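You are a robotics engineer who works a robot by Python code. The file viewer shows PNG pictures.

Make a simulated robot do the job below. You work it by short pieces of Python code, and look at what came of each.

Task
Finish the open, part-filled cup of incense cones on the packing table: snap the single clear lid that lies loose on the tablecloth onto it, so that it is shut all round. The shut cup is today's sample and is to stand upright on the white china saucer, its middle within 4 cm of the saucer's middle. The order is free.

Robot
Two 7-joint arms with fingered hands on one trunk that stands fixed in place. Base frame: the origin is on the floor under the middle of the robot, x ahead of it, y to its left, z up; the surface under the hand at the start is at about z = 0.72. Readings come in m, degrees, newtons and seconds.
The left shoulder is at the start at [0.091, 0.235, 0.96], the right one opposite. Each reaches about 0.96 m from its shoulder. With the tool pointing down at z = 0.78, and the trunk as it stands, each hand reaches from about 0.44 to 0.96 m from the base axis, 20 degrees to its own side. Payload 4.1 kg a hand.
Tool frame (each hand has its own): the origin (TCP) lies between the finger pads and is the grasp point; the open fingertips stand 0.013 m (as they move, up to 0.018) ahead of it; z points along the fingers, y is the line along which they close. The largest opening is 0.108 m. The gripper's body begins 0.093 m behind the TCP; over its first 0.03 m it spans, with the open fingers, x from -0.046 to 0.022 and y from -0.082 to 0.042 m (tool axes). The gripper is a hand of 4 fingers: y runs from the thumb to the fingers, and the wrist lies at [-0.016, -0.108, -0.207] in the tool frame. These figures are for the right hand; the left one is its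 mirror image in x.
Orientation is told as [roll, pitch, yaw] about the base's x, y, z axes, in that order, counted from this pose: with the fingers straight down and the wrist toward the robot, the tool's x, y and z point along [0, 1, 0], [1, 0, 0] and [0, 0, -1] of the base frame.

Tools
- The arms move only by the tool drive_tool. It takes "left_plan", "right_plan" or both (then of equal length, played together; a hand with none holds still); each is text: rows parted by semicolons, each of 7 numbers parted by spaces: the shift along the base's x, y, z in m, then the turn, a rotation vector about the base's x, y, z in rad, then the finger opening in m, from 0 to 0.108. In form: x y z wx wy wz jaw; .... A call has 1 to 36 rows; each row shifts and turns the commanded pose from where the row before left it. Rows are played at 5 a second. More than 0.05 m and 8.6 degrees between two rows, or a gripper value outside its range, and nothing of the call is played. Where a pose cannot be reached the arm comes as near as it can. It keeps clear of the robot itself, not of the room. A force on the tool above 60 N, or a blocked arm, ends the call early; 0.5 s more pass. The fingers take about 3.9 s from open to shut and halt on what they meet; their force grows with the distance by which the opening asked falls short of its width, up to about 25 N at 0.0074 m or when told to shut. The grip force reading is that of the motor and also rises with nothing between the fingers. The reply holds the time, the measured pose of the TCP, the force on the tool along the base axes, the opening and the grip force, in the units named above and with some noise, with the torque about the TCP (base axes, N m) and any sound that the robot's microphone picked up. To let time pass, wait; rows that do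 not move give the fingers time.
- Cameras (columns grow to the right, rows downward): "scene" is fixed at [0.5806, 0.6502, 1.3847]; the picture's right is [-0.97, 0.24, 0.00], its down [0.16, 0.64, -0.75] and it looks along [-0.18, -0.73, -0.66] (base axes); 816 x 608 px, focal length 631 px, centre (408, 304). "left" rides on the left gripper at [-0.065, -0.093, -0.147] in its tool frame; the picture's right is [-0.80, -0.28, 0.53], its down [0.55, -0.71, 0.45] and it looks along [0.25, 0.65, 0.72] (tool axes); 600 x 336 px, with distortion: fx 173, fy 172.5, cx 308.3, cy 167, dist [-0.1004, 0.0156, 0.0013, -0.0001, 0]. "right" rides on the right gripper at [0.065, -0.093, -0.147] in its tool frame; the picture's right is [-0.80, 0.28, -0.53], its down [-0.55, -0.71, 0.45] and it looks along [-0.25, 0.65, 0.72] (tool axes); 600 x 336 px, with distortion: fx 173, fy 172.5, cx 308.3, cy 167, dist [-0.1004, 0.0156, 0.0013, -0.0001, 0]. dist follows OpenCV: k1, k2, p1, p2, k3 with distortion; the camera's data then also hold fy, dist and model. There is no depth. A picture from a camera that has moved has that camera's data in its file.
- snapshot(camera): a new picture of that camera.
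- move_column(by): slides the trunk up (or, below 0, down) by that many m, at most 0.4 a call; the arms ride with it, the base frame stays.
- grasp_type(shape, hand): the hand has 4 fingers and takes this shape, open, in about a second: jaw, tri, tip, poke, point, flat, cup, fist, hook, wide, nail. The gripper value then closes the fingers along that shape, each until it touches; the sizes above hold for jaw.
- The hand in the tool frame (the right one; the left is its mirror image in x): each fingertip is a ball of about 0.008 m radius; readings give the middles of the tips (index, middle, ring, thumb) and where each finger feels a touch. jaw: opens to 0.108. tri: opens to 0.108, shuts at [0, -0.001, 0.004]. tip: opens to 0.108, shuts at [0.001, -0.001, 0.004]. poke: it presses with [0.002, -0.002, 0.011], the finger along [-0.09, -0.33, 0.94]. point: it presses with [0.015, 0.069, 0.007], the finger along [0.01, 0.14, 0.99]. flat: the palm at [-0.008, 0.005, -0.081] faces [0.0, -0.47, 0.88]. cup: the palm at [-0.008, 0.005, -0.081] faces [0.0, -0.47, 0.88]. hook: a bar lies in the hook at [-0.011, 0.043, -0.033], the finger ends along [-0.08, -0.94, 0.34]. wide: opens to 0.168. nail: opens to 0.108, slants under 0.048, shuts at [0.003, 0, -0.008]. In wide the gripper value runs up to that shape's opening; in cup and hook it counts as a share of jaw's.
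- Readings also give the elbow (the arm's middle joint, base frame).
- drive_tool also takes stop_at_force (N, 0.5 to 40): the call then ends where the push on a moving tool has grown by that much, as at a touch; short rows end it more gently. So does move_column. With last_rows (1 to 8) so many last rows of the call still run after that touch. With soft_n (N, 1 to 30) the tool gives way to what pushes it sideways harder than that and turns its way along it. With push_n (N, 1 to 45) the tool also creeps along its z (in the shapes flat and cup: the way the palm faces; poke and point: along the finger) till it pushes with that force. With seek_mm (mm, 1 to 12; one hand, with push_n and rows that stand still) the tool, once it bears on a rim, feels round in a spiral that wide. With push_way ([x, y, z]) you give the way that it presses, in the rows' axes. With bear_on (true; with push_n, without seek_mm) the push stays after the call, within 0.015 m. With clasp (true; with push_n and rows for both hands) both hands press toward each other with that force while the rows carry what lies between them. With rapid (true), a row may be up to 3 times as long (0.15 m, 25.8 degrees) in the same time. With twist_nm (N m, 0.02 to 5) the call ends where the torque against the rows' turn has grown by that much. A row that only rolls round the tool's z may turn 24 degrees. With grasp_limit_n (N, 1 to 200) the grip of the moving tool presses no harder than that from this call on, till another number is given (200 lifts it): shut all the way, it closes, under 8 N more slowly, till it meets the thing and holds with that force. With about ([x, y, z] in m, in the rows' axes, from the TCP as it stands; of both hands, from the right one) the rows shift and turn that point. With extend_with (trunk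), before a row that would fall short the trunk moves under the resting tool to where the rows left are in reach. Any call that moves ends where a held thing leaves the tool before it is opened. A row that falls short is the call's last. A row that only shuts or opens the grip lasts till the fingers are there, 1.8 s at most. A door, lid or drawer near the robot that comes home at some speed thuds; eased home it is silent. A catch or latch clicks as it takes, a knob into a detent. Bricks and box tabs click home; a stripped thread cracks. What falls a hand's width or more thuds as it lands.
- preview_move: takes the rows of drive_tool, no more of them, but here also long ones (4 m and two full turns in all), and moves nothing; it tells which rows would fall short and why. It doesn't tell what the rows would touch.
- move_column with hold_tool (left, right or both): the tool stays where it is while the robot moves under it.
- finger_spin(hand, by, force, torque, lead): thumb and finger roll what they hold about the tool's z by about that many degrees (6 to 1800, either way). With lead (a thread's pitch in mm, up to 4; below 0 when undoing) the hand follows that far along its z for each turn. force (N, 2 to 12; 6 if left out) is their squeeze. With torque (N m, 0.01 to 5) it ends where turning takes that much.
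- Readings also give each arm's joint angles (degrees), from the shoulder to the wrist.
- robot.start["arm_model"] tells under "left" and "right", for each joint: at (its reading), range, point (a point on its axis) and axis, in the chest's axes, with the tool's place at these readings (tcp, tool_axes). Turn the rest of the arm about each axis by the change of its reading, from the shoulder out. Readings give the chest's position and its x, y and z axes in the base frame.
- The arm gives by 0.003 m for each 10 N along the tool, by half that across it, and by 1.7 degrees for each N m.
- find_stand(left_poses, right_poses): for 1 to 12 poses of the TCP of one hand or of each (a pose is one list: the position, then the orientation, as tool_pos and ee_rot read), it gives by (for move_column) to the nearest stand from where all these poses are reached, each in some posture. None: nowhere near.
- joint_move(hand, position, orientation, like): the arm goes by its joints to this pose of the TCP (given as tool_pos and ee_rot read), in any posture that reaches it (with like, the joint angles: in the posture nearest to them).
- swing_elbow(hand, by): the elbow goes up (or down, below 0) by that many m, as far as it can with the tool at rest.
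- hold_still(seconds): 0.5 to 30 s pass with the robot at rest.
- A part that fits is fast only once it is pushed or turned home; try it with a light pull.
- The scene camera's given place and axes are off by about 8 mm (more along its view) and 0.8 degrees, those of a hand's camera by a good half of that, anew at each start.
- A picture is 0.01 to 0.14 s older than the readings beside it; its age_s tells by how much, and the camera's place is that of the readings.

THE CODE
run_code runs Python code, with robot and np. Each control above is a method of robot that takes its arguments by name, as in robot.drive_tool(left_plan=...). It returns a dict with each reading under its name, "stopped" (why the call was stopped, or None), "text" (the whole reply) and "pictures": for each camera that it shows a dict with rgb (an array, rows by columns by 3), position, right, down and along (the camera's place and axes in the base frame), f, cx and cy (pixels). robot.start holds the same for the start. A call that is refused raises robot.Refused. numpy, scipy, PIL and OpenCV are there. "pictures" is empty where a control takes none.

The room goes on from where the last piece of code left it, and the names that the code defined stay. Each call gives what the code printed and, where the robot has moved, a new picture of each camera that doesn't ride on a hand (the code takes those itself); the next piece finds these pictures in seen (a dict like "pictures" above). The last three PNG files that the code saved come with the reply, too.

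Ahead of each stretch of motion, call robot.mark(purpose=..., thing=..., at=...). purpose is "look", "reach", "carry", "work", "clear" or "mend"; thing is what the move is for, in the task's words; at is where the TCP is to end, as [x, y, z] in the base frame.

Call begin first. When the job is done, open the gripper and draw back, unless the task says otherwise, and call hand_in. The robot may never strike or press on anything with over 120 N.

Request:
begin()

```text
The code runs in /workdir/runs/start0.
t: 0.0
left_tool_pos: [0.6626, 0.1238, 0.9352]
left_ee_rot: [0.2, 0.1, 0.0]
left_wrist_force: [-0.6, -0.6, 0.1]
left_moment: [-0.01, 0.01, 0.04]
left_gripper_width: 0.1076
left_gripper_force: 0.1
left_shape: jaw
left_fingertips: [[-0.0091, 0.0606, 0.0047], [0.0099, 0.062, 0.0039], [0.0279, 0.0622, -0.0005], [0.0066, -0.0611, 0.0021]]
left_joint angles: [72.1, 36.9, -31.7, 111.2, 51.3, -115.5, 61.9]
left_elbow: [0.4467, 0.3675, 0.9111]
right_tool_pos: [0.5498, -0.3914, 0.9875]
right_ee_rot: [0.0, 0.1, 0.0]
right_wrist_force: [0.5, -0.3, -1.4]
right_moment: [0.03, 0.01, 0.0]
right_gripper_width: 0.1078
right_gripper_force: 0.0
right_shape: jaw
right_fingertips: [[0.0081, 0.0609, 0.0035], [-0.0099, 0.0621, 0.0042], [-0.0281, 0.0623, 0.0006], [-0.0069, -0.0603, 0.0017]]
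right_joint angles: [56.4, 89.0, -18.1, 123.6, 86.5, -91.5, 49.6]
right_elbow: [0.212, -0.5915, 1.016]
trunk travel left (down, up): [-0.452, 0.488]
chest position: [0.0036, -0.0017, 0.9461]
chest axes: [[1.0, -0.0002, -0.004], [0.0002, 1.0, 0.0012], [0.004, -0.0012, 1.0]]
at 0 s; pictures: scene
```

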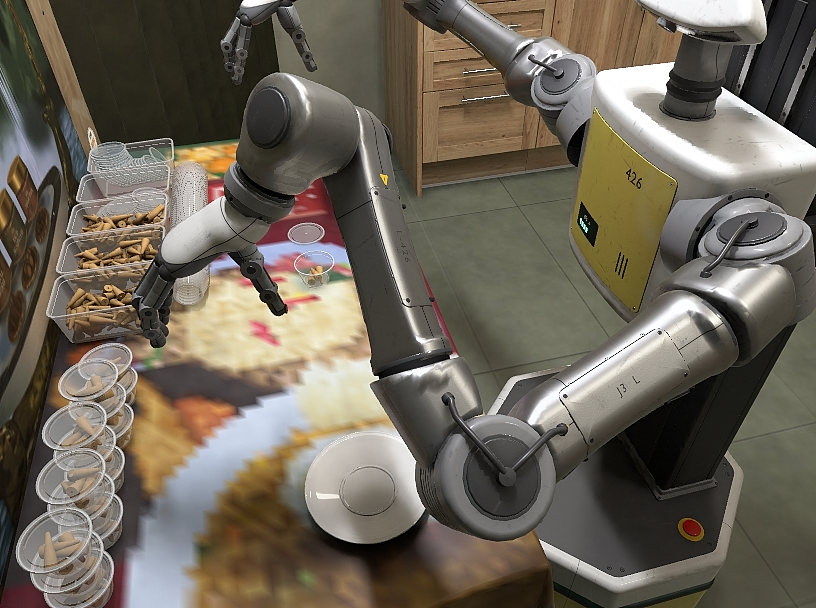

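```python
from PIL import Image
import cv2
print(robot.start.keys())
print(robot.start['text'])
P={}
for c in ['scene','left','right']:
    r=robot.snapshot(camera=c)
    P[c]=r['pictures'][c]
    print(c,{k:v for k,v in P[c].items() if k!='rgb'})
im=Image.fromarray(P['scene']['rgb'])
im.crop((260,200,380,310)).resize((960,880),Image.LANCZOS).save('a.png')
Image.fromarray(P['left']['rgb']).resize((1200,672),Image.LANCZOS).save('l.png')
Image.fromarray(P['right']['rgb']).resize((1200,672),Image.LANCZOS).save('r.png')
print(robot.start['arm_model'])
```

```text
dict_keys(['stopped', 'text', 't', 'left_tool_pos', 'left_ee_rot', 'left_wrist_force', 'left_moment', 'left_gripper_width', 'left_gripper_force', 'left_shape', 'left_fingertips', 'left_joint angles', 'left_elbow', 'right_tool_pos', 'right_ee_rot', 'right_wrist_force', 'right_moment', 'right_gripper_width', 'right_gripper_force', 'right_shape', 'right_fingertips', 'right_joint angles', 'right_elbow', 'trunk travel left (down, up)', 'chest position', 'chest axes', 'pictures', 'arm_model'])
t: 0.0
left_tool_pos: [0.6626, 0.1238, 0.9352]
left_ee_rot: [0.2, 0.1, 0.0]
left_wrist_force: [-0.6, -0.6, 0.1]
left_moment: [-0.01, 0.01, 0.04]
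left_gripper_width: 0.1076
left_gripper_force: 0.1
left_shape: jaw
left_fingertips: [[-0.0091, 0.0606, 0.0047], [0.0099, 0.062, 0.0039], [0.0279, 0.0622, -0.0005], [0.0066, -0.0611, 0.0021]]
left_joint angles: [72.1, 36.9, -31.7, 111.2, 51.3, -115.5, 61.9]
left_elbow: [0.4467, 0.3675, 0.9111]
right_tool_pos: [0.5498, -0.3914, 0.9875]
right_ee_rot: [0.0, 0.1, 0.0]
right_wrist_force: [0.5, -0.3, -1.4]
right_moment: [0.03, 0.01, 0.0]
right_gripper_width: 0.1078
right_gripper_force: 0.0
right_shape: jaw
right_fingertips: [[0.0081, 0.0609, 0.0035], [-0.0099, 0.0621, 0.0042], [-0.0281, 0.0623, 0.0006], [-0.0069, -0.0603, 0.0017]]
right_joint angles: [56.4, 89.0, -18.1, 123.6, 86.5, -91.5, 49.6]
right_elbow: [0.212, -0.5915, 1.016]
trunk travel left (down, up): [-0.452, 0.488]
chest position: [0.0036, -0.0017, 0.9461]
chest axes: [[1.0, -0.0002, -0.004], [0.0002, 1.0, 0.0012], [0.004, -0.0012, 1.0]]
scene {'position': array([0.5806, 0.6502, 1.3847]), 'right': array([-0.9705,  0.241 ,  0.    ]), 'down': array([ 0.16  ,  0.6446, -0.7476]), 'along': array([-0.1802, -0.7256, -0.6641]), 'f': 631.3, 'cx': 408.0, 'cy': 304.0, 'age_s': 0.051}
left {'position': array([0.5695, 0.0584, 1.0841]), 'right': array([-0.283 , -0.7972, -0.5333]), 'down': array([-0.7055,  0.5497, -0.4473]), 'along': array([ 0.6497,  0.2496, -0.718 ]), 'f': 173.0, 'cx': 308.3, 'cy': 167.0, 'fy': 172.5, 'dist': array([-1.004e-01,  1.560e-02,  1.300e-03, -1.000e-04,  0.000e+00]), 'model': 'radial', 'age_s': 0.029}
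right {'position': array([ 0.4573, -0.3263,  1.134 ]), 'right': array([ 0.2841, -0.798 ,  0.5314]), 'down': array([-0.7052, -0.5494, -0.4481]), 'along': array([ 0.6496, -0.2475, -0.7189]), 'f': 173.0, 'cx': 308.3, 'cy': 167.0, 'fy': 172.5, 'dist': array([-1.004e-01,  1.560e-02,  1.300e-03, -1.000e-04,  0.000e+00]), 'model': 'radial', 'age_s': 0.026}
{'left': {'at': [72.09, 36.9, -31.68, 111.16, 51.26, -115.55, 61.89], 'range': [[-66.0, 170.0], [-23.0, 147.0], [-147.0, 147.0], [2.0, 144.0], [-164.0, 164.0], [-115.0, 115.0], [-172.0, 172.0]], 'point': [[0.0663, 0.1668, 0.0004], [0.0869, 0.2359, 0.0148], [0.1899, 0.2827, -0.0052], [0.4436, 0.37, -0.0336], [0.4829, 0.2901, 0.0314], [0.5455, 0.1424, 0.2014], [0.5789, 0.1423, 0.1577]], 'axis': [[0.0012, -0.9557, -0.2944], [0.304, -0.2801, 0.9106], [-0.8965, -0.4075, 0.1739], [0.1146, -0.5925, -0.7974], [-0.0756, 0.7951, -0.6017], [-0.7009, -0.4716, -0.5351], [-0.6073, 0.0011, 0.7944]], 'slides': [False, False, False, False, False, False, False], 'tcp': [0.6552, 0.1259, -0.0048], 'tool_axes': [[0.0002, 1.0, -0.0013], [1.0, -0.0002, 0.0069], [0.0069, -0.0013, -1.0]]}, 'right': {'at': [56.38, 88.99, -18.1, 123.56, 86.54, -91.53, 49.6], 'range': [[-66.0, 170.0], [-23.0, 147.0], [-147.0, 147.0], [2.0, 144.0], [-164.0, 164.0], [-115.0, 115.0], [-172.0, 172.0]], 'point': [[0.0663, -0.1645, 0.0008], [0.0843, -0.2353, 0.0102], [0.1142, -0.3454, 0.0237], [0.208, -0.5935, 0.0733], [0.2809, -0.5332, 0.1301], [0.4321, -0.4043, 0.2531], [0.4655, -0.4043, 0.2094]], 'axis': [[-0.0012, -0.955, 0.2966], [-0.5506, -0.247, -0.7974], [0.2596, -0.9585, 0.1176], [-0.5831, -0.0585, 0.8103], [0.498, 0.7624, 0.4133], [0.6056, -0.6469, 0.4635], [0.6072, -0.0009, -0.7946]], 'slides': [False, False, False, False, False, False, False], 'tcp': [0.5417, -0.3883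, 0.0468], 'tool_axes': [[-0.0008, 1.0, -0.0016], [1.0, 0.0008, 0.0067], [0.0067, -0.0016, -1.0]]}}
at 0 s; pictures: a.png, l.png, r.png
```

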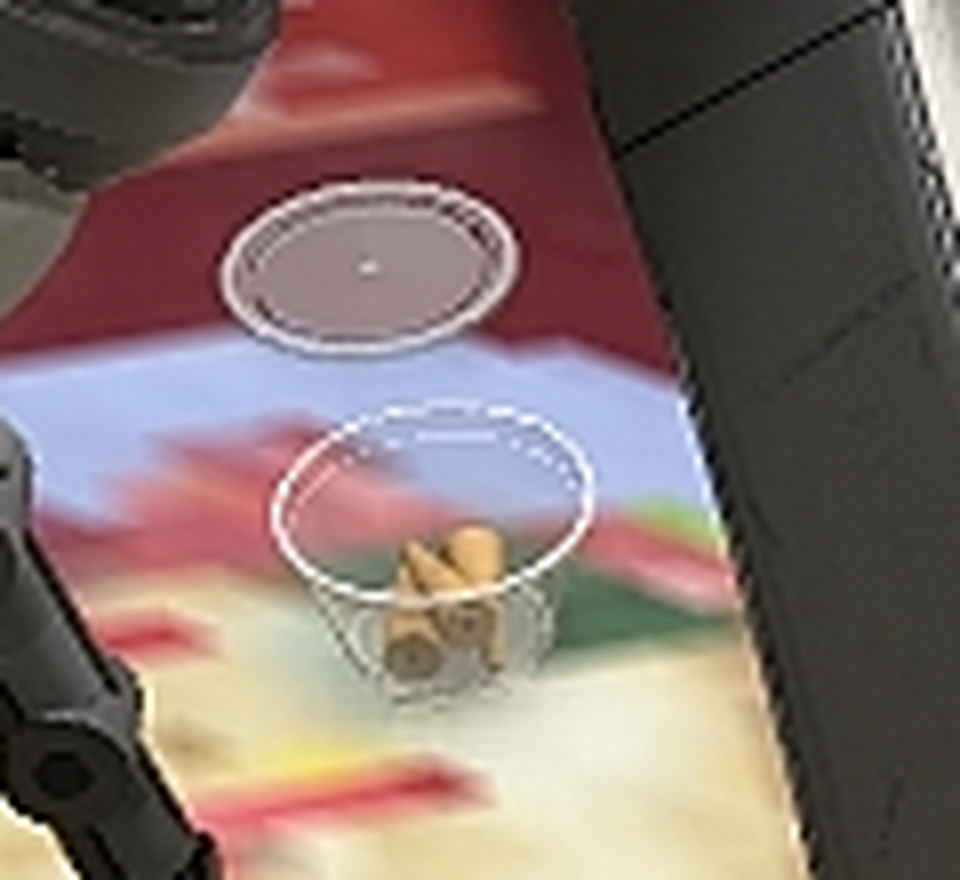

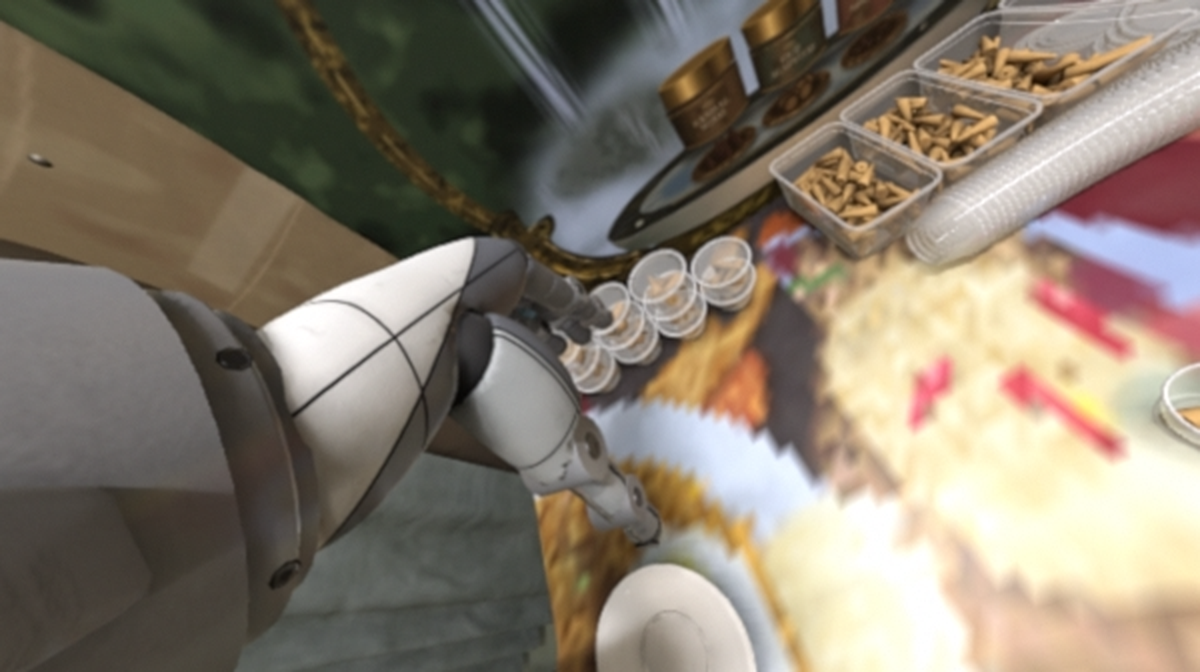

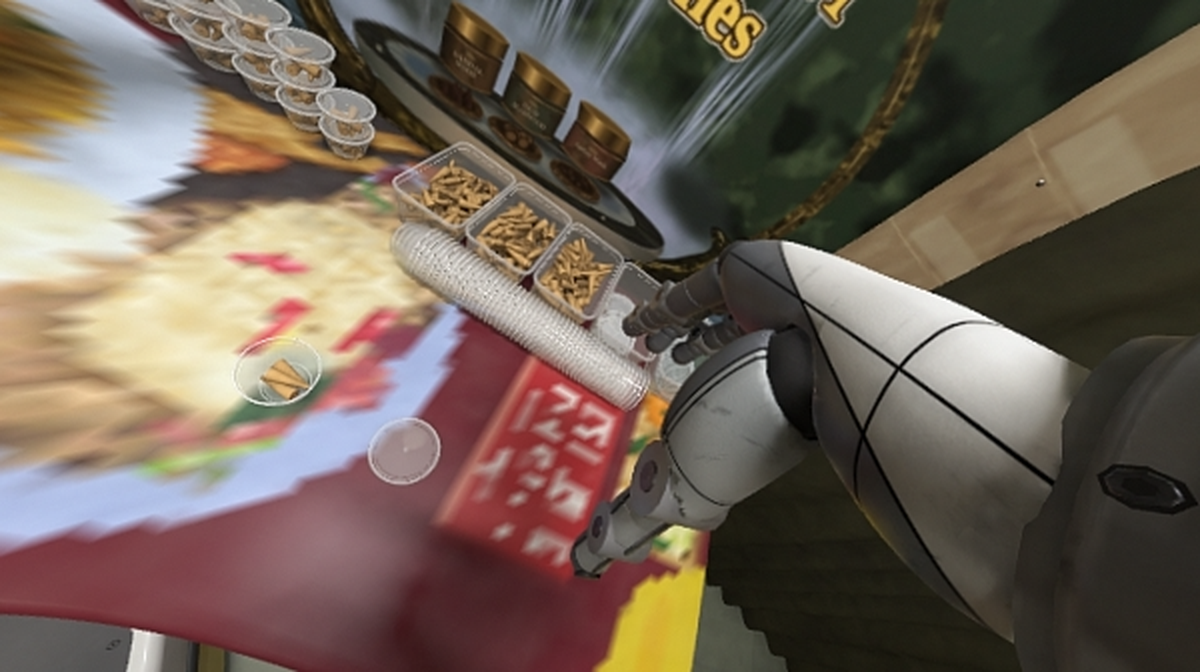

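```python
def camM(p):
    return np.array([p['right'],p['down'],p['along']])
def ray(p,uv):
    uv=np.array(uv,float).reshape(-1,2)
    K=np.array([[p['f'],0,p['cx']],[0,p.get('fy',p['f']),p['cy']],[0,0,1]])
    if 'dist' in p:
        n=cv2.undistortPointsIter(uv.reshape(-1,1,2),K,np.array(p['dist']),None,None,(3,200,1e-10)).reshape(-1,2)
    else:
        n=(uv-[p['cx'],p['cy']])/p['f']
    d=np.c_[n,np.ones(len(n))]@camM(p)
    return d/np.linalg.norm(d,axis=1)[:,None]
def proj(p,X):
    X=np.array(X,float).reshape(-1,3)
    c=(X-p['position'])@camM(p).T
    K=np.array([[p['f'],0,p['cx']],[0,p.get('fy',p['f']),p['cy']],[0,0,1]])
    u,_=cv2.projectPoints(c,np.zeros(3),np.zeros(3),K,np.array(p.get('dist',np.zeros(5)),float))
    return u.reshape(-1,2)
def onz(p,uv,z):
    d=ray(p,uv); t=(z-p['position'][2])/d[:,2]
    return p['position']+d*t[:,None]
def tri(lst):
    A=np.zeros((3,3));b=np.zeros(3)
    for p,uv in lst:
        d=ray(p,uv)[0];M=np.eye(3)-np.outer(d,d);A+=M;b+=M@p['position']
    X=np.linalg.solve(A,b)
    return X,[np.linalg.norm(np.cross(X-p['position'],ray(p,uv)[0])) for p,uv in lst]
def crop(p,box,s,name,marks=None):
    im=Image.fromarray(p['rgb']).crop(box)
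    im=im.resize((im.width*s,im.height*s),Image.BICUBIC)
    a=np.array(im)
    if marks is not None:
        for u,v in marks:
            cv2.circle(a,(int(round((u+.5-box[0])*s)),int(round((v+.5-box[1])*s))),2,(0,255,0),-1)
    Image.fromarray(a).save(name)
print(tri([(P['scene'],(260+370/8-.5,200+267/8-.5)),(P['right'],(404/2-.5,451/2-.5))]))
print(tri([(P['scene'],(260+433/8-.5,200+503/8-.5)),(P['right'],(278/2-.5,371/2-.5))]))
print(tri([(P['scene'],(368,490)),(P['left'],(675/2,650/2))]))
crop(P['right'],(100,150,240,260),8,'a.png')
crop(P['scene'],(290,415,450,560),6,'b.png')
crop(P['scene'],(0,330,160,608),4,'c.png')
```

```text
(array([ 0.53183787, -0.30098263,  0.72532895]), [np.float64(0.002181649406660315), np.float64(0.0021816494066604726)])
(array([ 0.53212136, -0.17046869,  0.75678814]), [np.float64(0.001893910697272788), np.float64(0.0018939106972728692)])
(array([0.533427  , 0.24191527, 0.72881723]), [np.float64(0.005884932814124299), np.float64(0.0058849328141240675)])
at 0 s; pictures: a.png, b.png, c.png
```

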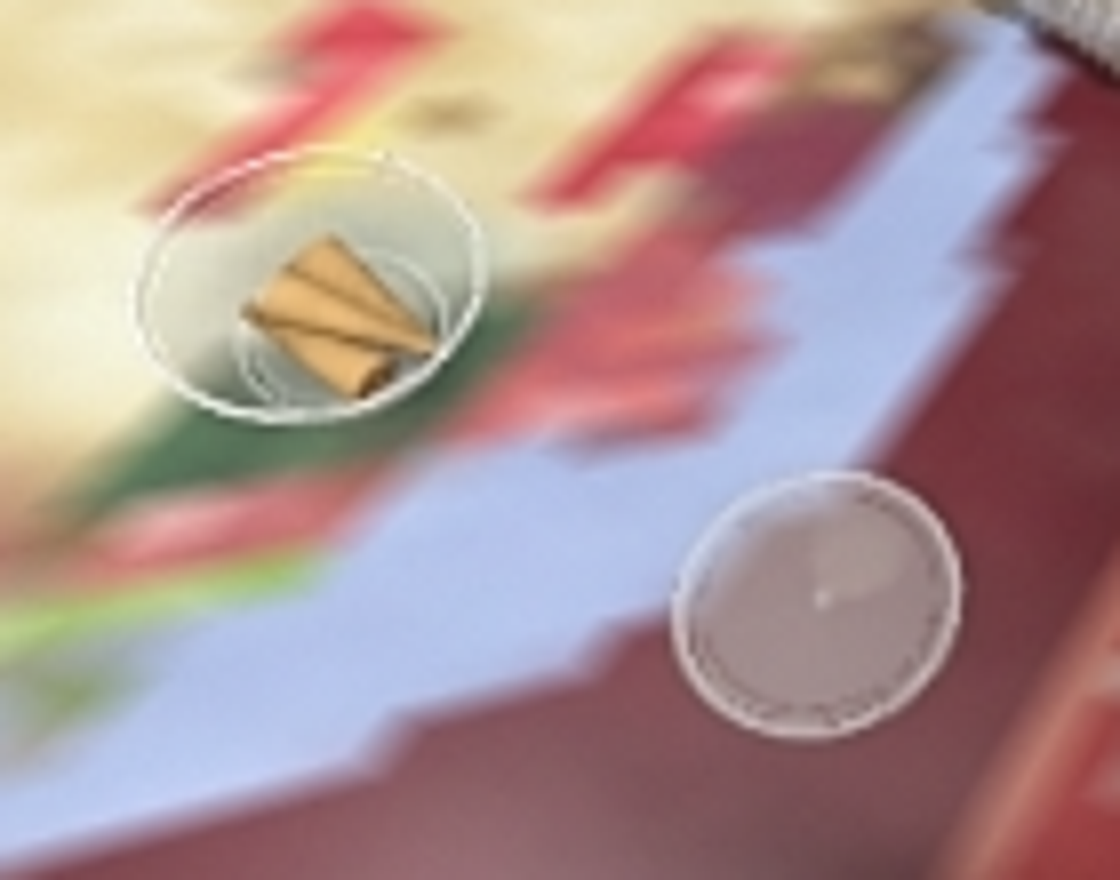

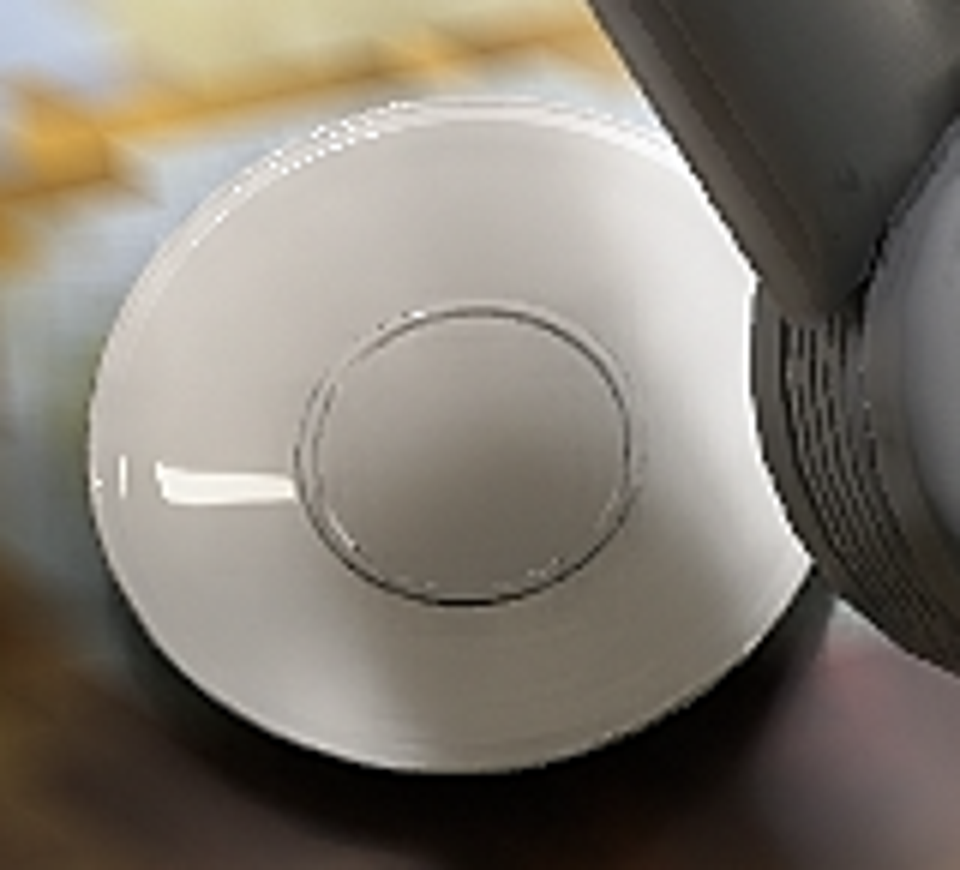

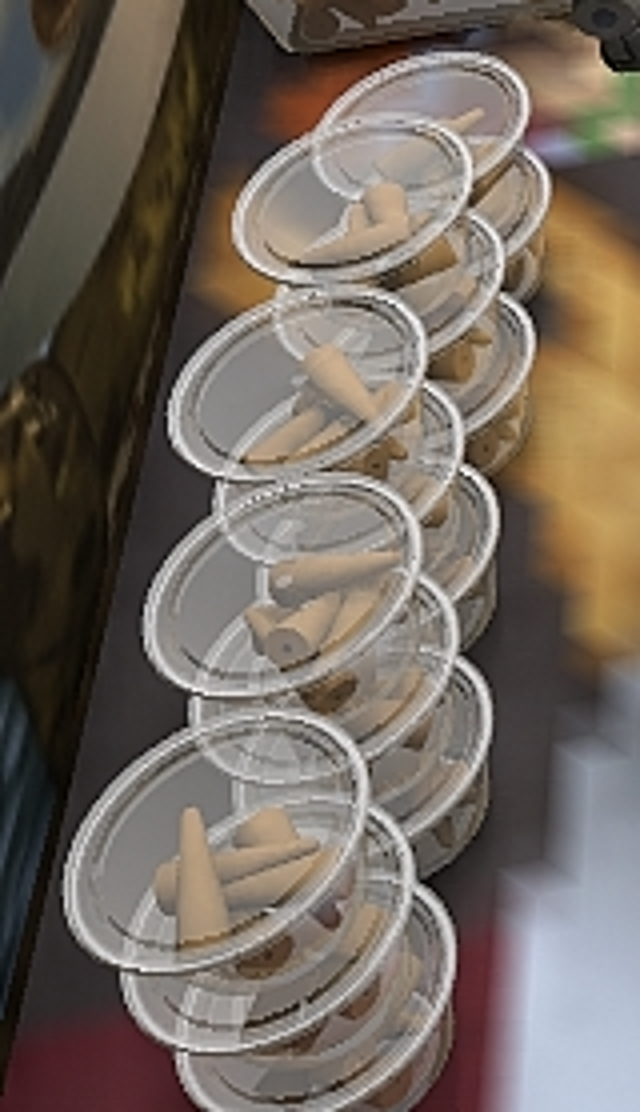

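```python
from scipy.ndimage import map_coordinates, gaussian_filter1d
from scipy.optimize import least_squares
def circ(c,r,n=72,a0=0,a1=360):
    a=np.radians(np.linspace(a0,a1,n,endpoint=False))
    return np.c_[c[0]+r*np.cos(a),c[1]+r*np.sin(a),np.full(n,c[2])]
def ridge(p,c,r,w=2.5,n=72,a0=0,a1=360,thr=4):
    g=p['rgb'].astype(float).mean(2)
    U=proj(p,circ(c,r,n,a0,a1));U2=proj(p,circ(c,r,n,a0+1,a1+1));C=proj(p,[c])[0]
    out=[]
    for u,u2 in zip(U,U2):
        t=u2-u;t/=np.linalg.norm(t);nn=np.array([t[1],-t[0]])
        if nn@(u-C)<0: nn=-nn
        s=np.arange(-w-2,w+2.01,.1)
        pr=np.mean([map_coordinates(g,[u[1]+s*nn[1]+k*t[1],u[0]+s*nn[0]+k*t[0]],order=3,mode='nearest',prefilter=False) for k in(-.7,0,.7)],0)
        sc=pr[20:-20]-np.maximum(pr[5:-35],pr[35:-5])*.5-(pr[5:-35]+pr[35:-5])*.25
        i=np.argmax(sc)
        if sc[i]>thr and 0<i<len(sc)-1: out.append(u+s[20+i]*nn)
    return np.array(out)
def fit2(X):
    f=lambda q:np.hypot(X[:,0]-q[0],X[:,1]-q[1])-q[2]
    s=least_squares(f,[X[:,0].mean(),X[:,1].mean(),.033],loss='soft_l1',f_scale=.0004)
    return s.x,np.median(np.abs(s.fun))
np.set_printoptions(precision=4,suppress=True)
E={}
for nm,cam,uv,z,r in [('lid','scene',(260+370/8-.5,200+267/8-.5),.725,.033),('cup','scene',(260+433/8-.5,200+503/8-.5),.757,.032),('lid','right',(100+819/8-.5,150+604/8-.5),.725,.033),('cup','right',(100+314/8-.5,150+284/8-.5),.757,.032)]:
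    p=P[cam];c=onz(p,uv,z)[0]
    for it in range(2):
        e=ridge(p,c,r,w=2.5 if it==0 else 1.2);q,res=fit2(onz(p,e,z));c=np.array([q[0],q[1],z]);r=q[2]
    E[nm,cam]=e
    for dz in(-.005,0,.005): print(nm,cam,z+dz,fit2(onz(p,e,z+dz)),len(e))
crop(P['right'],(100,150,240,260),8,'a.png',np.r_[E['lid','right'],E['cup','right']])
crop(P['scene'],(270,210,350,300),10,'b.png',np.r_[E['lid','scene'],E['cup','scene']])
print(onz(P['scene'],[(290+473/6-.5,415+457/6-.5),(290+315/6-.5,415+457/6-.5),(290+632/6-.5,415+457/6-.5)],.727))
print(onz(P['right'],[(100+345/8-.5,150+330/8-.5),(100+238/8-.5,150+340/8-.5),(100+450/8-.5,150+320/8-.5)],.722))
```

```text
lid scene 0.72 (array([ 0.5337, -0.3099,  0.0315]), np.float64(0.00014710016179843993)) 72
lid scene 0.725 (array([ 0.534 , -0.3027,  0.0313]), np.float64(0.00014605741200927023)) 72
lid scene 0.73 (array([ 0.5344, -0.2955,  0.0311]), np.float64(0.000145013763045862)) 72
cup scene 0.752 (array([ 0.5331, -0.178 ,  0.0319]), np.float64(0.000335898407085089)) 72
cup scene 0.757 (array([ 0.5334, -0.1715,  0.0317]), np.float64(0.00033316794554349646)) 72
cup scene 0.762 (array([ 0.5338, -0.165 ,  0.0314]), np.float64(0.0003304364883475932)) 72
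lid right 0.72 (array([ 0.5322, -0.3009,  0.0324]), np.float64(0.00010057898945764823)) 72
lid right 0.725 (array([ 0.5313, -0.3012,  0.032 ]), np.float64(9.936184342224444e-05)) 72
lid right 0.73 (array([ 0.5304, -0.3015,  0.0316]), np.float64(9.81444799079273e-05)) 72
cup right 0.752 (array([ 0.5324, -0.1675,  0.0327]), np.float64(0.0002492267500237774)) 70
cup right 0.757 (array([ 0.5314, -0.1696,  0.0323]), np.float64(0.0002463060029232328)) 70
cup right 0.762 (array([ 0.5304, -0.1717,  0.0318]), np.float64(0.0002433773584441211)) 70
[[0.5272 0.2414 0.727 ]
 [0.5572 0.234  0.727 ]
 [0.4969 0.2489 0.727 ]]
[[ 0.5318 -0.1695  0.722 ]
 [ 0.5179 -0.1536  0.722 ]
 [ 0.5461 -0.1859  0.722 ]]
at 0 s; pictures: a.png, b.png
```

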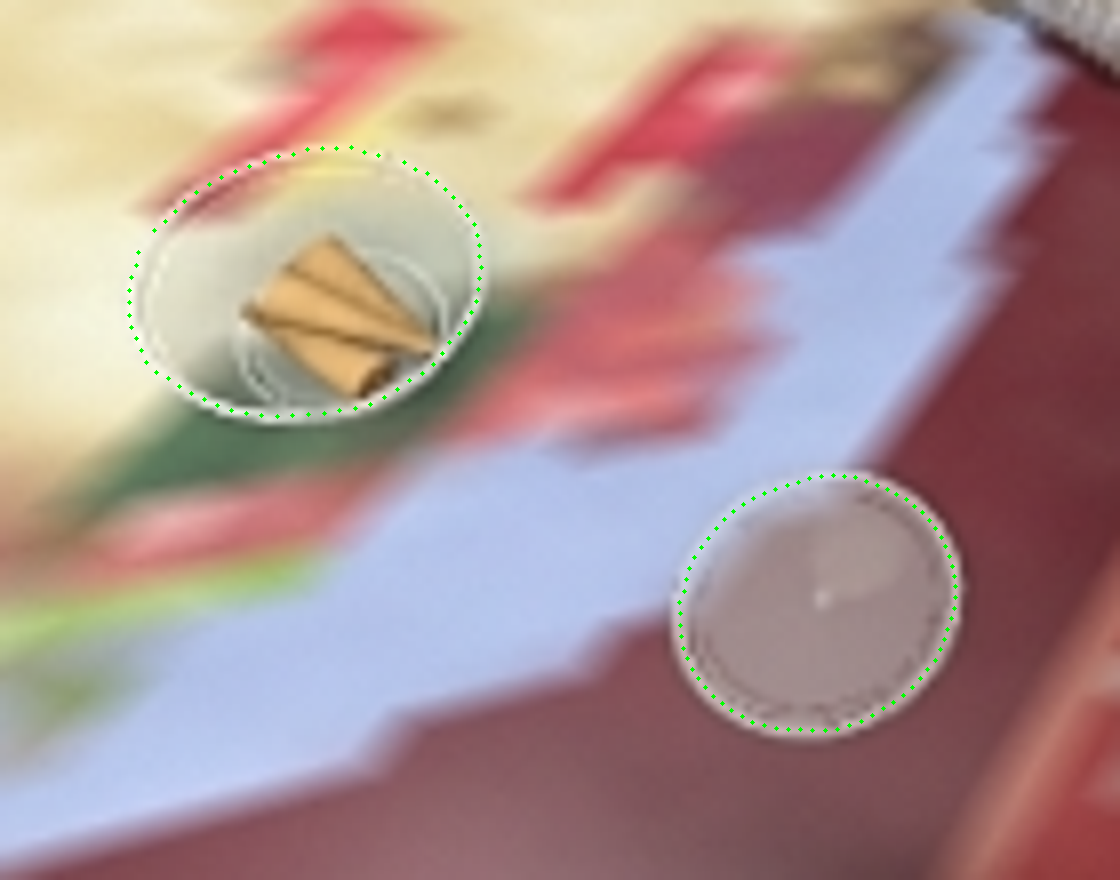

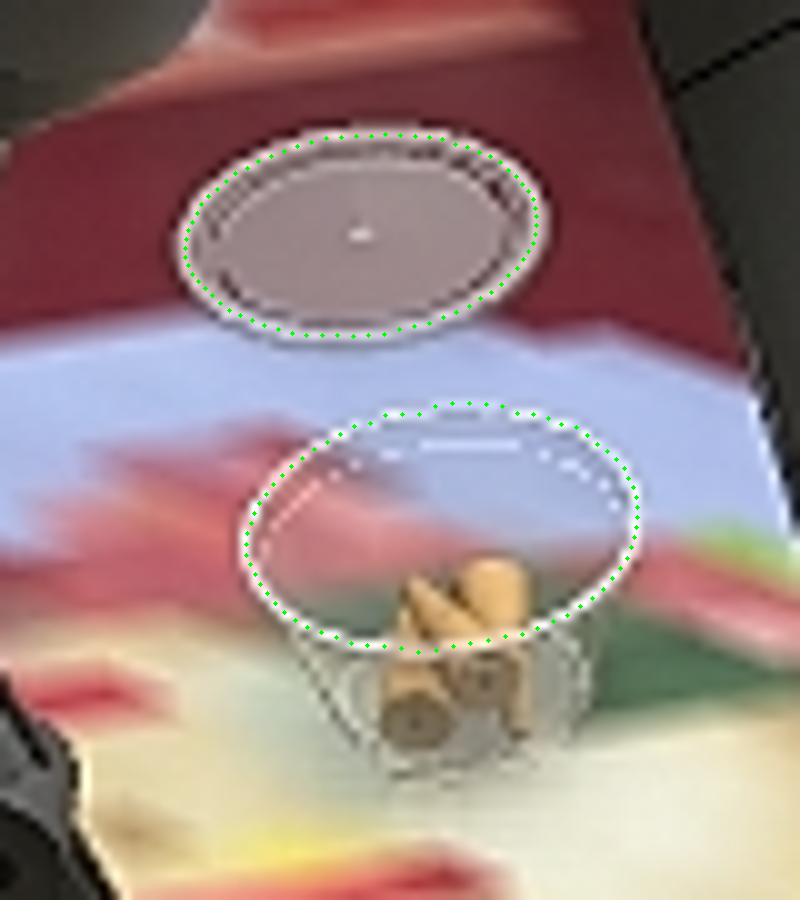

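```python
r=robot.preview_move(right_plan="-0.018 0.09 -0.19 0 0 0 0.082; 0 0 -0.06 0 0 0 0.082; 0 0 0.06 0 0 0 0.082; 0 0.131 0 0 0 0 0.082; 0 0 -0.03 0 0 0 0.082; 0 0 0.06 0 0 0 0.082; 0 0.41 0 0 0 0.5 0.082; 0 0 -0.06 0 0 0 0.082")
print(r['text'])
r=robot.preview_move(left_plan="-0.13 -0.294 -0.1 0 0 -0.6 0.09; 0 0 -0.08 0 0 0 0.09; 0 0 0.06 0 0 0 0.06; 0 0.41 0 0 0 0.5 0.06; 0 0 -0.055 0 0 0 0.06")
print(r['text'])
```

```text
right hand would fall short: row 7, 8 (row 7: the arm would meet the other arm; short by 0.06 m and 4.0 degrees; another posture of the arm reaches the last pose; with extend_with the robot looks for a place from which the rows are in reach)
right fingertips at the last pose, as now bent (base frame): [[0.58, 0.278, 0.764], [0.59, 0.262, 0.764], [0.598, 0.247, 0.768], [0.48, 0.206, 0.766]]
every row is in reach
left fingertips at the last pose, as now bent (base frame): [[0.591, 0.226, 0.757], [0.594, 0.244, 0.757], [0.596, 0.262, 0.761], [0.472, 0.254, 0.759]]
at 0 s; pictures: scene
```

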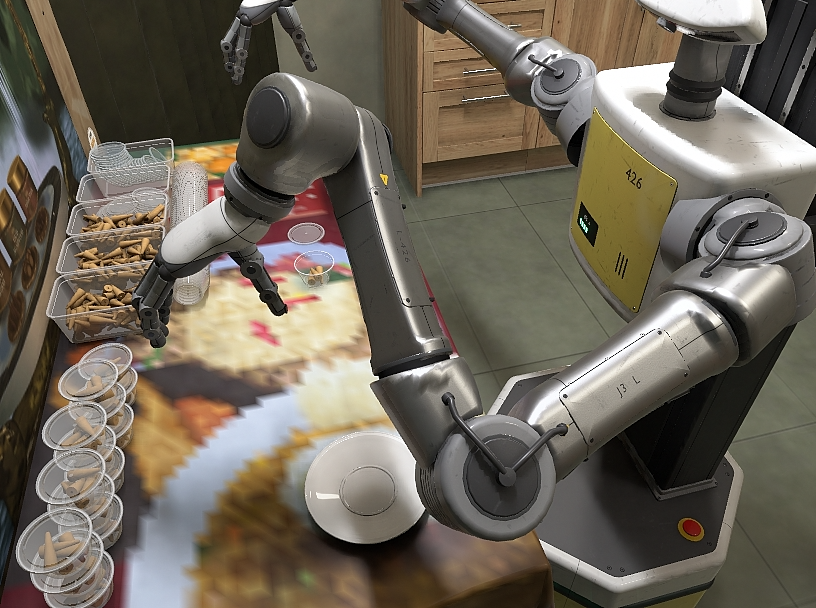

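```python
from scipy.spatial.transform import Rotation as Rot
R0=np.array([[0,1,0],[1,0,0],[0,0,-1.]]).T
def Rtool(r,h='right'):
    return Rot.from_euler('xyz',r[h+'_ee_rot'],degrees=True).as_matrix()@R0
def rows(d,w=(0,0,0),j0=.108,j1=None,n=None,ease=True,step=.03):
    d=np.array(d,float);w=np.array(w,float)
    if j1 is None:j1=j0
    if n is None:n=int(max(2,np.ceil(np.linalg.norm(d)/step*1.5),np.ceil(np.linalg.norm(w)/.14*1.6)))
    s=np.linspace(0,1,n+1)
    if ease:s=s*s*(3-2*s)
    return [list(d*(s[i+1]-s[i]))+list(w*(s[i+1]-s[i]))+[j0+(j1-j0)*(i+1)/n] for i in range(n)]
def txt(R): return '; '.join(' '.join('%.5f'%v for v in x) for x in R)
def show(r,h='right'):
    print('\n'.join(l for l in r['text'].split('\n') if not l.startswith(('left' if h=='right' else 'right' if h=='left' else '@','chest axes','trunk'))))
V=[]
def snap(c='right'):
    r=robot.snapshot(camera=c);p=r['pictures'][c];p['r']={k:v for k,v in r.items() if k!='pictures'};return p
V.append(snap())
robot.mark(purpose='reach',thing='clear lid',at=[0.532,-0.301,0.737])
r=robot.grasp_type(shape='tri',hand='right')
cur=np.array(r['right_tool_pos'])
r=robot.drive_tool(right_plan=txt(rows(np.array([.532,-.301,.785])-cur,j0=.108,j1=.084)))
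show(r)
V.append(snap())
crop(V[-1],(0,0,600,336),2,'r.png')
```

```text
t: 4.5
right_tool_pos: [0.5292, -0.2978, 0.7852]
right_ee_rot: [0.1, 0.1, 0.0]
right_wrist_force: [0.1, 0.5, 0.2]
right_moment: [0.01, -0.02, -0.01]
right_gripper_width: 0.0856
right_gripper_force: 0.0
right_shape: tri
right_fingertips: [[0.0088, 0.049, 0.0038], [-0.0096, 0.0489, 0.0036], [-0.0274, -0.008, -0.0603], [-0.0064, -0.0501, 0.0035]]
right_joint angles: [38.6, 77.6, -31.6, 142.9, 55.5, -85.2, 69.6]
right_elbow: [0.2334, -0.589, 0.9106]
right joints allow a turn about the tool's z of: [90.0, -240.0]
chest position: [0.0036, -0.0015, 0.9461]
at 4 s; pictures: scene, r.png
```

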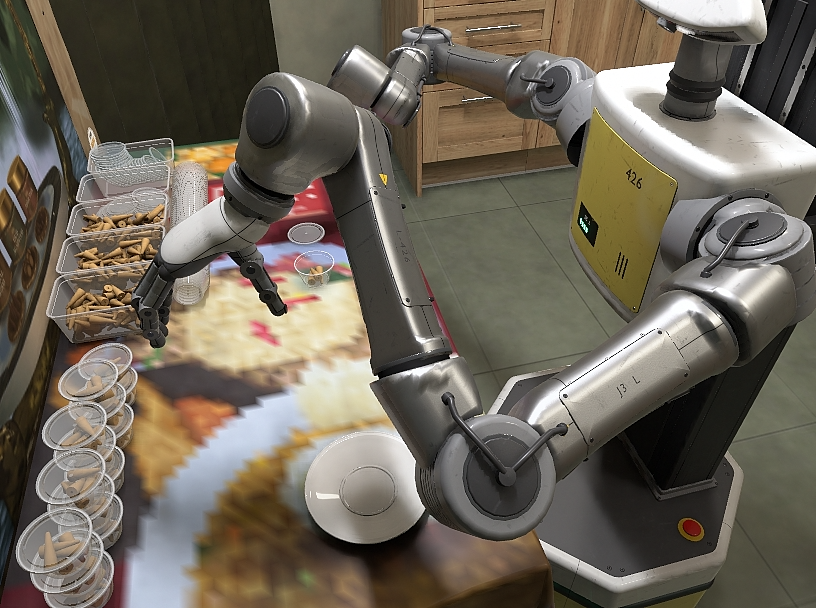

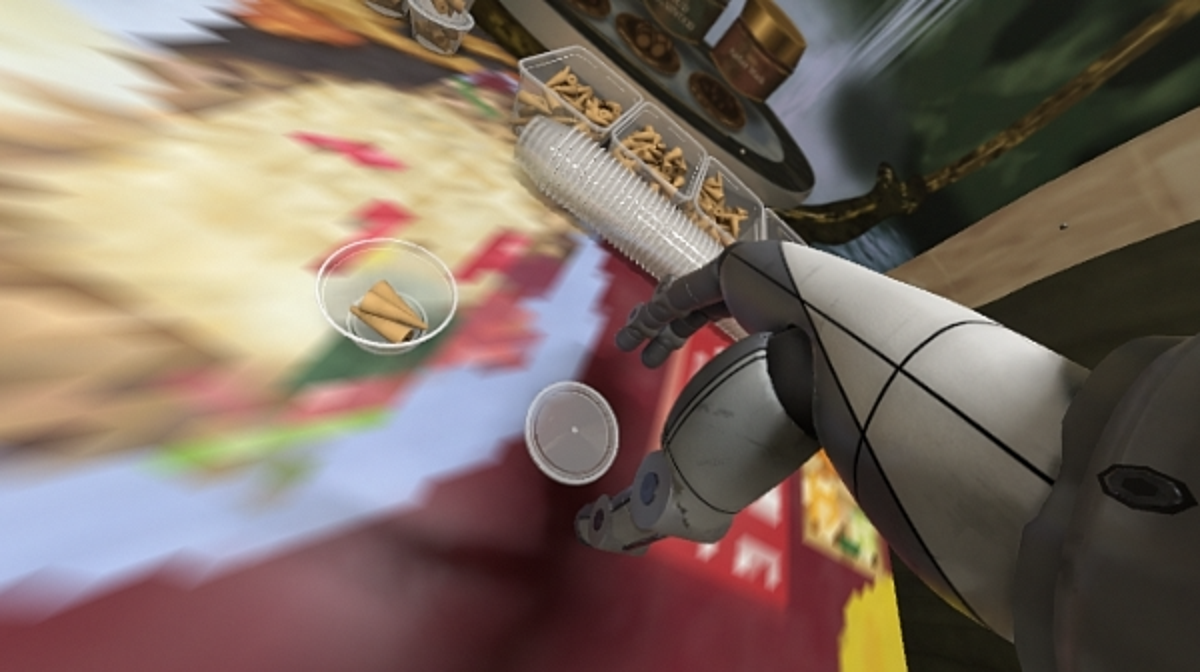

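```python
p=snap();show(p['r']);V.append(p)
print(V[1]['r']['right_tool_pos'],V[1]['position'],p['position'])
def fitc(p,c,r,w=4,**k):
    c=np.array(c,float)
    for it in range(3):
        e=ridge(p,c,r,w=w if it==0 else 1.5,**k);q,res=fit2(onz(p,e,c[2]));c=np.array([q[0],q[1],c[2]]);r=q[2]
    return c,r,e,res
for nm,uv,z in[('lid',(286,216),.725),('cup',(194,146),.757)]:
    c,rr,e,res=fitc(p,onz(p,uv,z)[0],.032);E[nm,'r2']=e
    for dz in(-.005,0,.005): print(nm,z+dz,fit2(onz(p,e,z+dz)),len(e))
def tips(r,h='right'): return np.array(r[h+'_tool_pos'])+np.array(r[h+'_fingertips'])@Rtool(r,h).T
crop(p,(140,100,360,290),5,'r.png',np.r_[E['lid','r2'],E['cup','r2'],proj(p,tips(p['r']))])
crop(p,(250,180,320,250),12,'a.png')
for dz in(0,.15,.2,.25):
    print(dz,proj(P['scene'],np.array([[.4467,.3675,.9111],[.483,.29,.977],[.545,.14,1.147],[.6,.124,.935],[.72,.124,.935]])+[0,0,dz]).round().tolist())
print(robot.find_stand(right_poses=[[.532,-.301,.735,0,0,0],[.532,-.17,.76,0,0,0],[.53,.24,.76,0,0,35]])['text'])
```

```text
taken
Traceback (most recent call last):
  File "code6", line 3, in <module>
    print(V[1]['r']['right_tool_pos'],V[1]['position'],p['position'])
          ~~~~~~~~~^^^^^^^^^^^^^^^^^^
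KeyError: 'right_tool_pos'
at 4 s; pictures: none, as the robot has not moved
```

```python
print(p['r'],V[1]['position'],p['position'],V[0]['position'])
def fitc(p,c,r,w=4,**k):
    c=np.array(c,float)
    for it in range(3):
        e=ridge(p,c,r,w=w if it==0 else 1.5,**k);q,res=fit2(onz(p,e,c[2]));c=np.array([q[0],q[1],c[2]]);r=q[2]
    return c,r,e,res
for nm,uv,z in[('lid',(286,216),.725),('cup',(194,146),.757)]:
    c,rr,e,res=fitc(p,onz(p,uv,z)[0],.032);E[nm,'r2']=e
    for dz in(-.005,0,.005): print(nm,z+dz,fit2(onz(p,e,z+dz)),len(e))
def tips(r,h='right'): return np.array(r[h+'_tool_pos'])+np.array(r[h+'_fingertips'])@Rtool(r,h).T
crop(p,(140,100,360,290),5,'r.png',np.r_[E['lid','r2'],E['cup','r2'],proj(p,tips(r))])
crop(p,(250,180,320,250),12,'a.png')
for dz in(0,.15,.2,.25):
    print(dz,proj(P['scene'],np.array([[.4467,.3675,.9111],[.483,.29,.977],[.545,.14,1.147],[.6,.124,.935],[.72,.124,.935]])+[0,0,dz]).round().tolist())
print(robot.find_stand(right_poses=[[.532,-.301,.735,0,0,0],[.532,-.17,.76,0,0,0],[.53,.24,.76,0,0,35]])['text'])
```

```text
{'stopped': None, 'text': 'taken', 'taken': ''} [ 0.4377 -0.2351  0.9337] [ 0.4377 -0.2351  0.9337] [ 0.4573 -0.3263  1.134 ]
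lid 0.72 (array([ 0.5354, -0.3058,  0.0336]), np.float64(0.00013510641602893642)) 72
lid 0.725 (array([ 0.5332, -0.3041,  0.0328]), np.float64(0.00013192988405099845)) 72
lid 0.73 (array([ 0.5309, -0.3025,  0.032 ]), np.float64(0.00012875366113186335)) 72
cup 0.752 (array([ 0.5361, -0.1681,  0.0337]), np.float64(0.00010766266003661706)) 72
cup 0.757 (array([ 0.5334, -0.1699,  0.0328]), np.float64(0.00010478773677185735)) 72
cup 0.762 (array([ 0.5307, -0.1717,  0.0318]), np.float64(0.0001019083588480324)) 72
0 [[480.0, 479.0], [417.0, 369.0], [304.0, 119.0], [272.0, 304.0], [156.0, 323.0]]
0.15 [[496.0, 358.0], [419.0, 227.0], [280.0, -87.0], [249.0, 182.0], [110.0, 199.0]]
0.2 [[503.0, 305.0], [420.0, 164.0], [269.0, -178.0], [239.0, 131.0], [91.0, 147.0]]
0.25 [[511.0, 243.0], [421.0, 90.0], [257.0, -285.0], [228.0, 73.0], [70.0, 88.0]]
by: 0.0
at 4 s; pictures: scene, r.png, a.png
```

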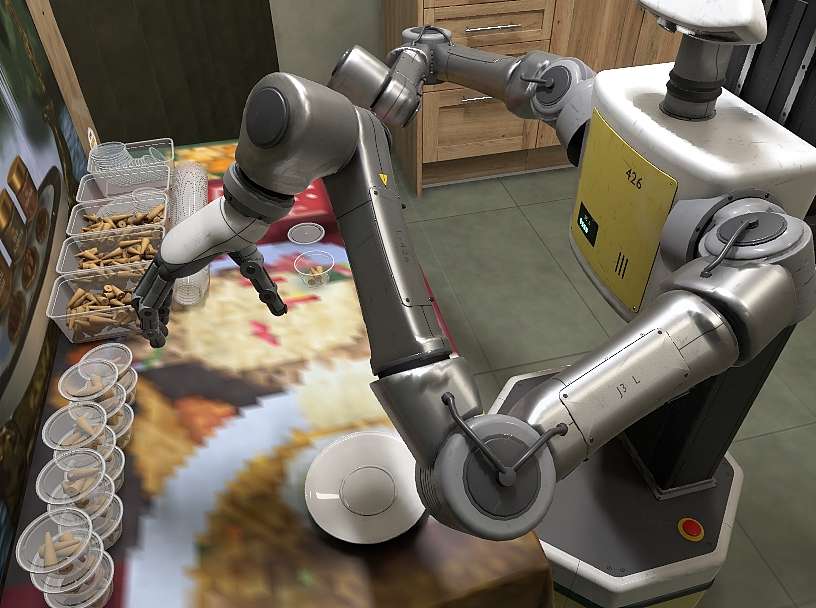

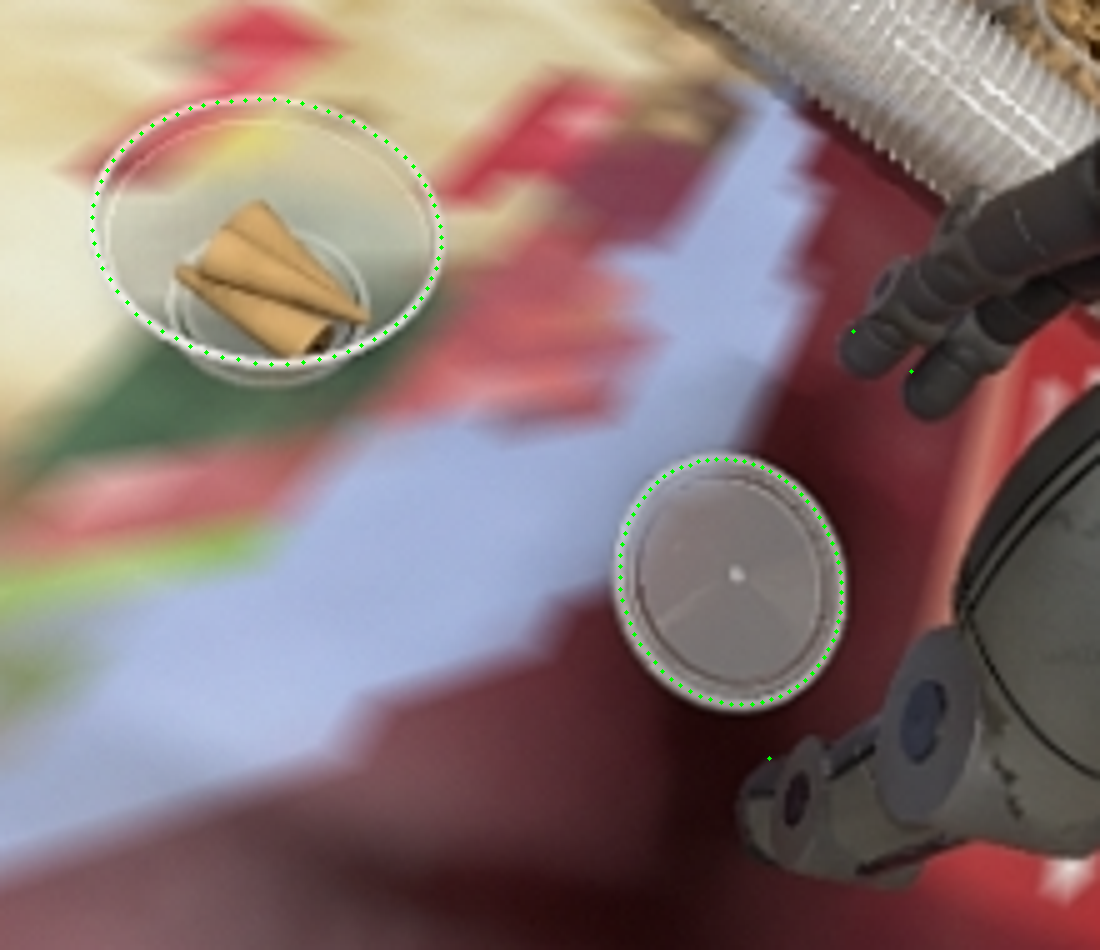

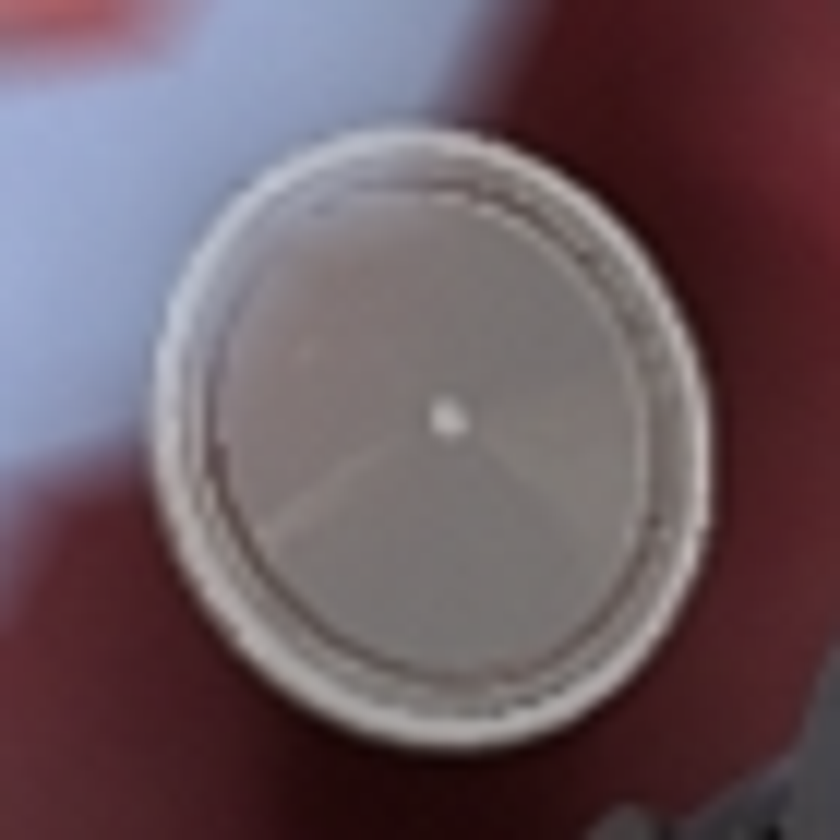

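```python
robot.mark(purpose='reach',thing='clear lid',at=[0.532,-0.301,0.737])
r=robot.move_column(by=0.24,hold_tool='right')
show(r,'both')
p=snap();p['r']=r;V.append(p);print(p['position'])
S1=snap('scene');L1=snap('left')
crop(S1,(230,110,400,300),6,'a.png',proj(S1,tips(r)))
crop(p,(270,140,370,290),8,'r.png',proj(p,tips(r)))
crop(L1,(0,0,600,336),2,'l.png')
```

```text
t: 8.5
left_tool_pos: [0.6629, 0.1236, 1.1738]
left_ee_rot: [0.2, 0.1, 0.0]
left_wrist_force: [0.0, -0.4, -1.3]
left_moment: [0.02, 0.01, -0.01]
left_gripper_width: 0.1076
left_gripper_force: 0.0
left_shape: jaw
left_fingertips: [[-0.0091, 0.0606, 0.0047], [0.0099, 0.062, 0.0039], [0.0279, 0.0622, -0.0005], [0.0066, -0.0611, 0.0021]]
left_joint angles: [72.0, 36.9, -31.8, 111.2, 51.3, -115.6, 61.9]
left_elbow: [0.4457, 0.3707, 1.1512]
right_tool_pos: [0.5289, -0.2989, 0.7845]
right_ee_rot: [0.1, 0.2, 0.1]
right_wrist_force: [0.0, 0.6, 0.3]
right_moment: [-0.01, -0.01, 0.04]
right_gripper_width: 0.0856
right_gripper_force: 0.1
right_shape: tri
right_fingertips: [[0.0088, 0.049, 0.0038], [-0.0096, 0.0489, 0.0036], [-0.0274, -0.008, -0.0603], [-0.0064, -0.0501, 0.0035]]
right_joint angles: [17.4, 62.0, -47.8, 127.4, 17.9, -68.2, 67.7]
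right_elbow: [0.1832, -0.5599, 1.0036]
chest position: [0.0036, -0.001, 1.1852]
[ 0.4384 -0.2349  0.9331]
at 9 s; pictures: scene, a.png, r.png, l.png
```

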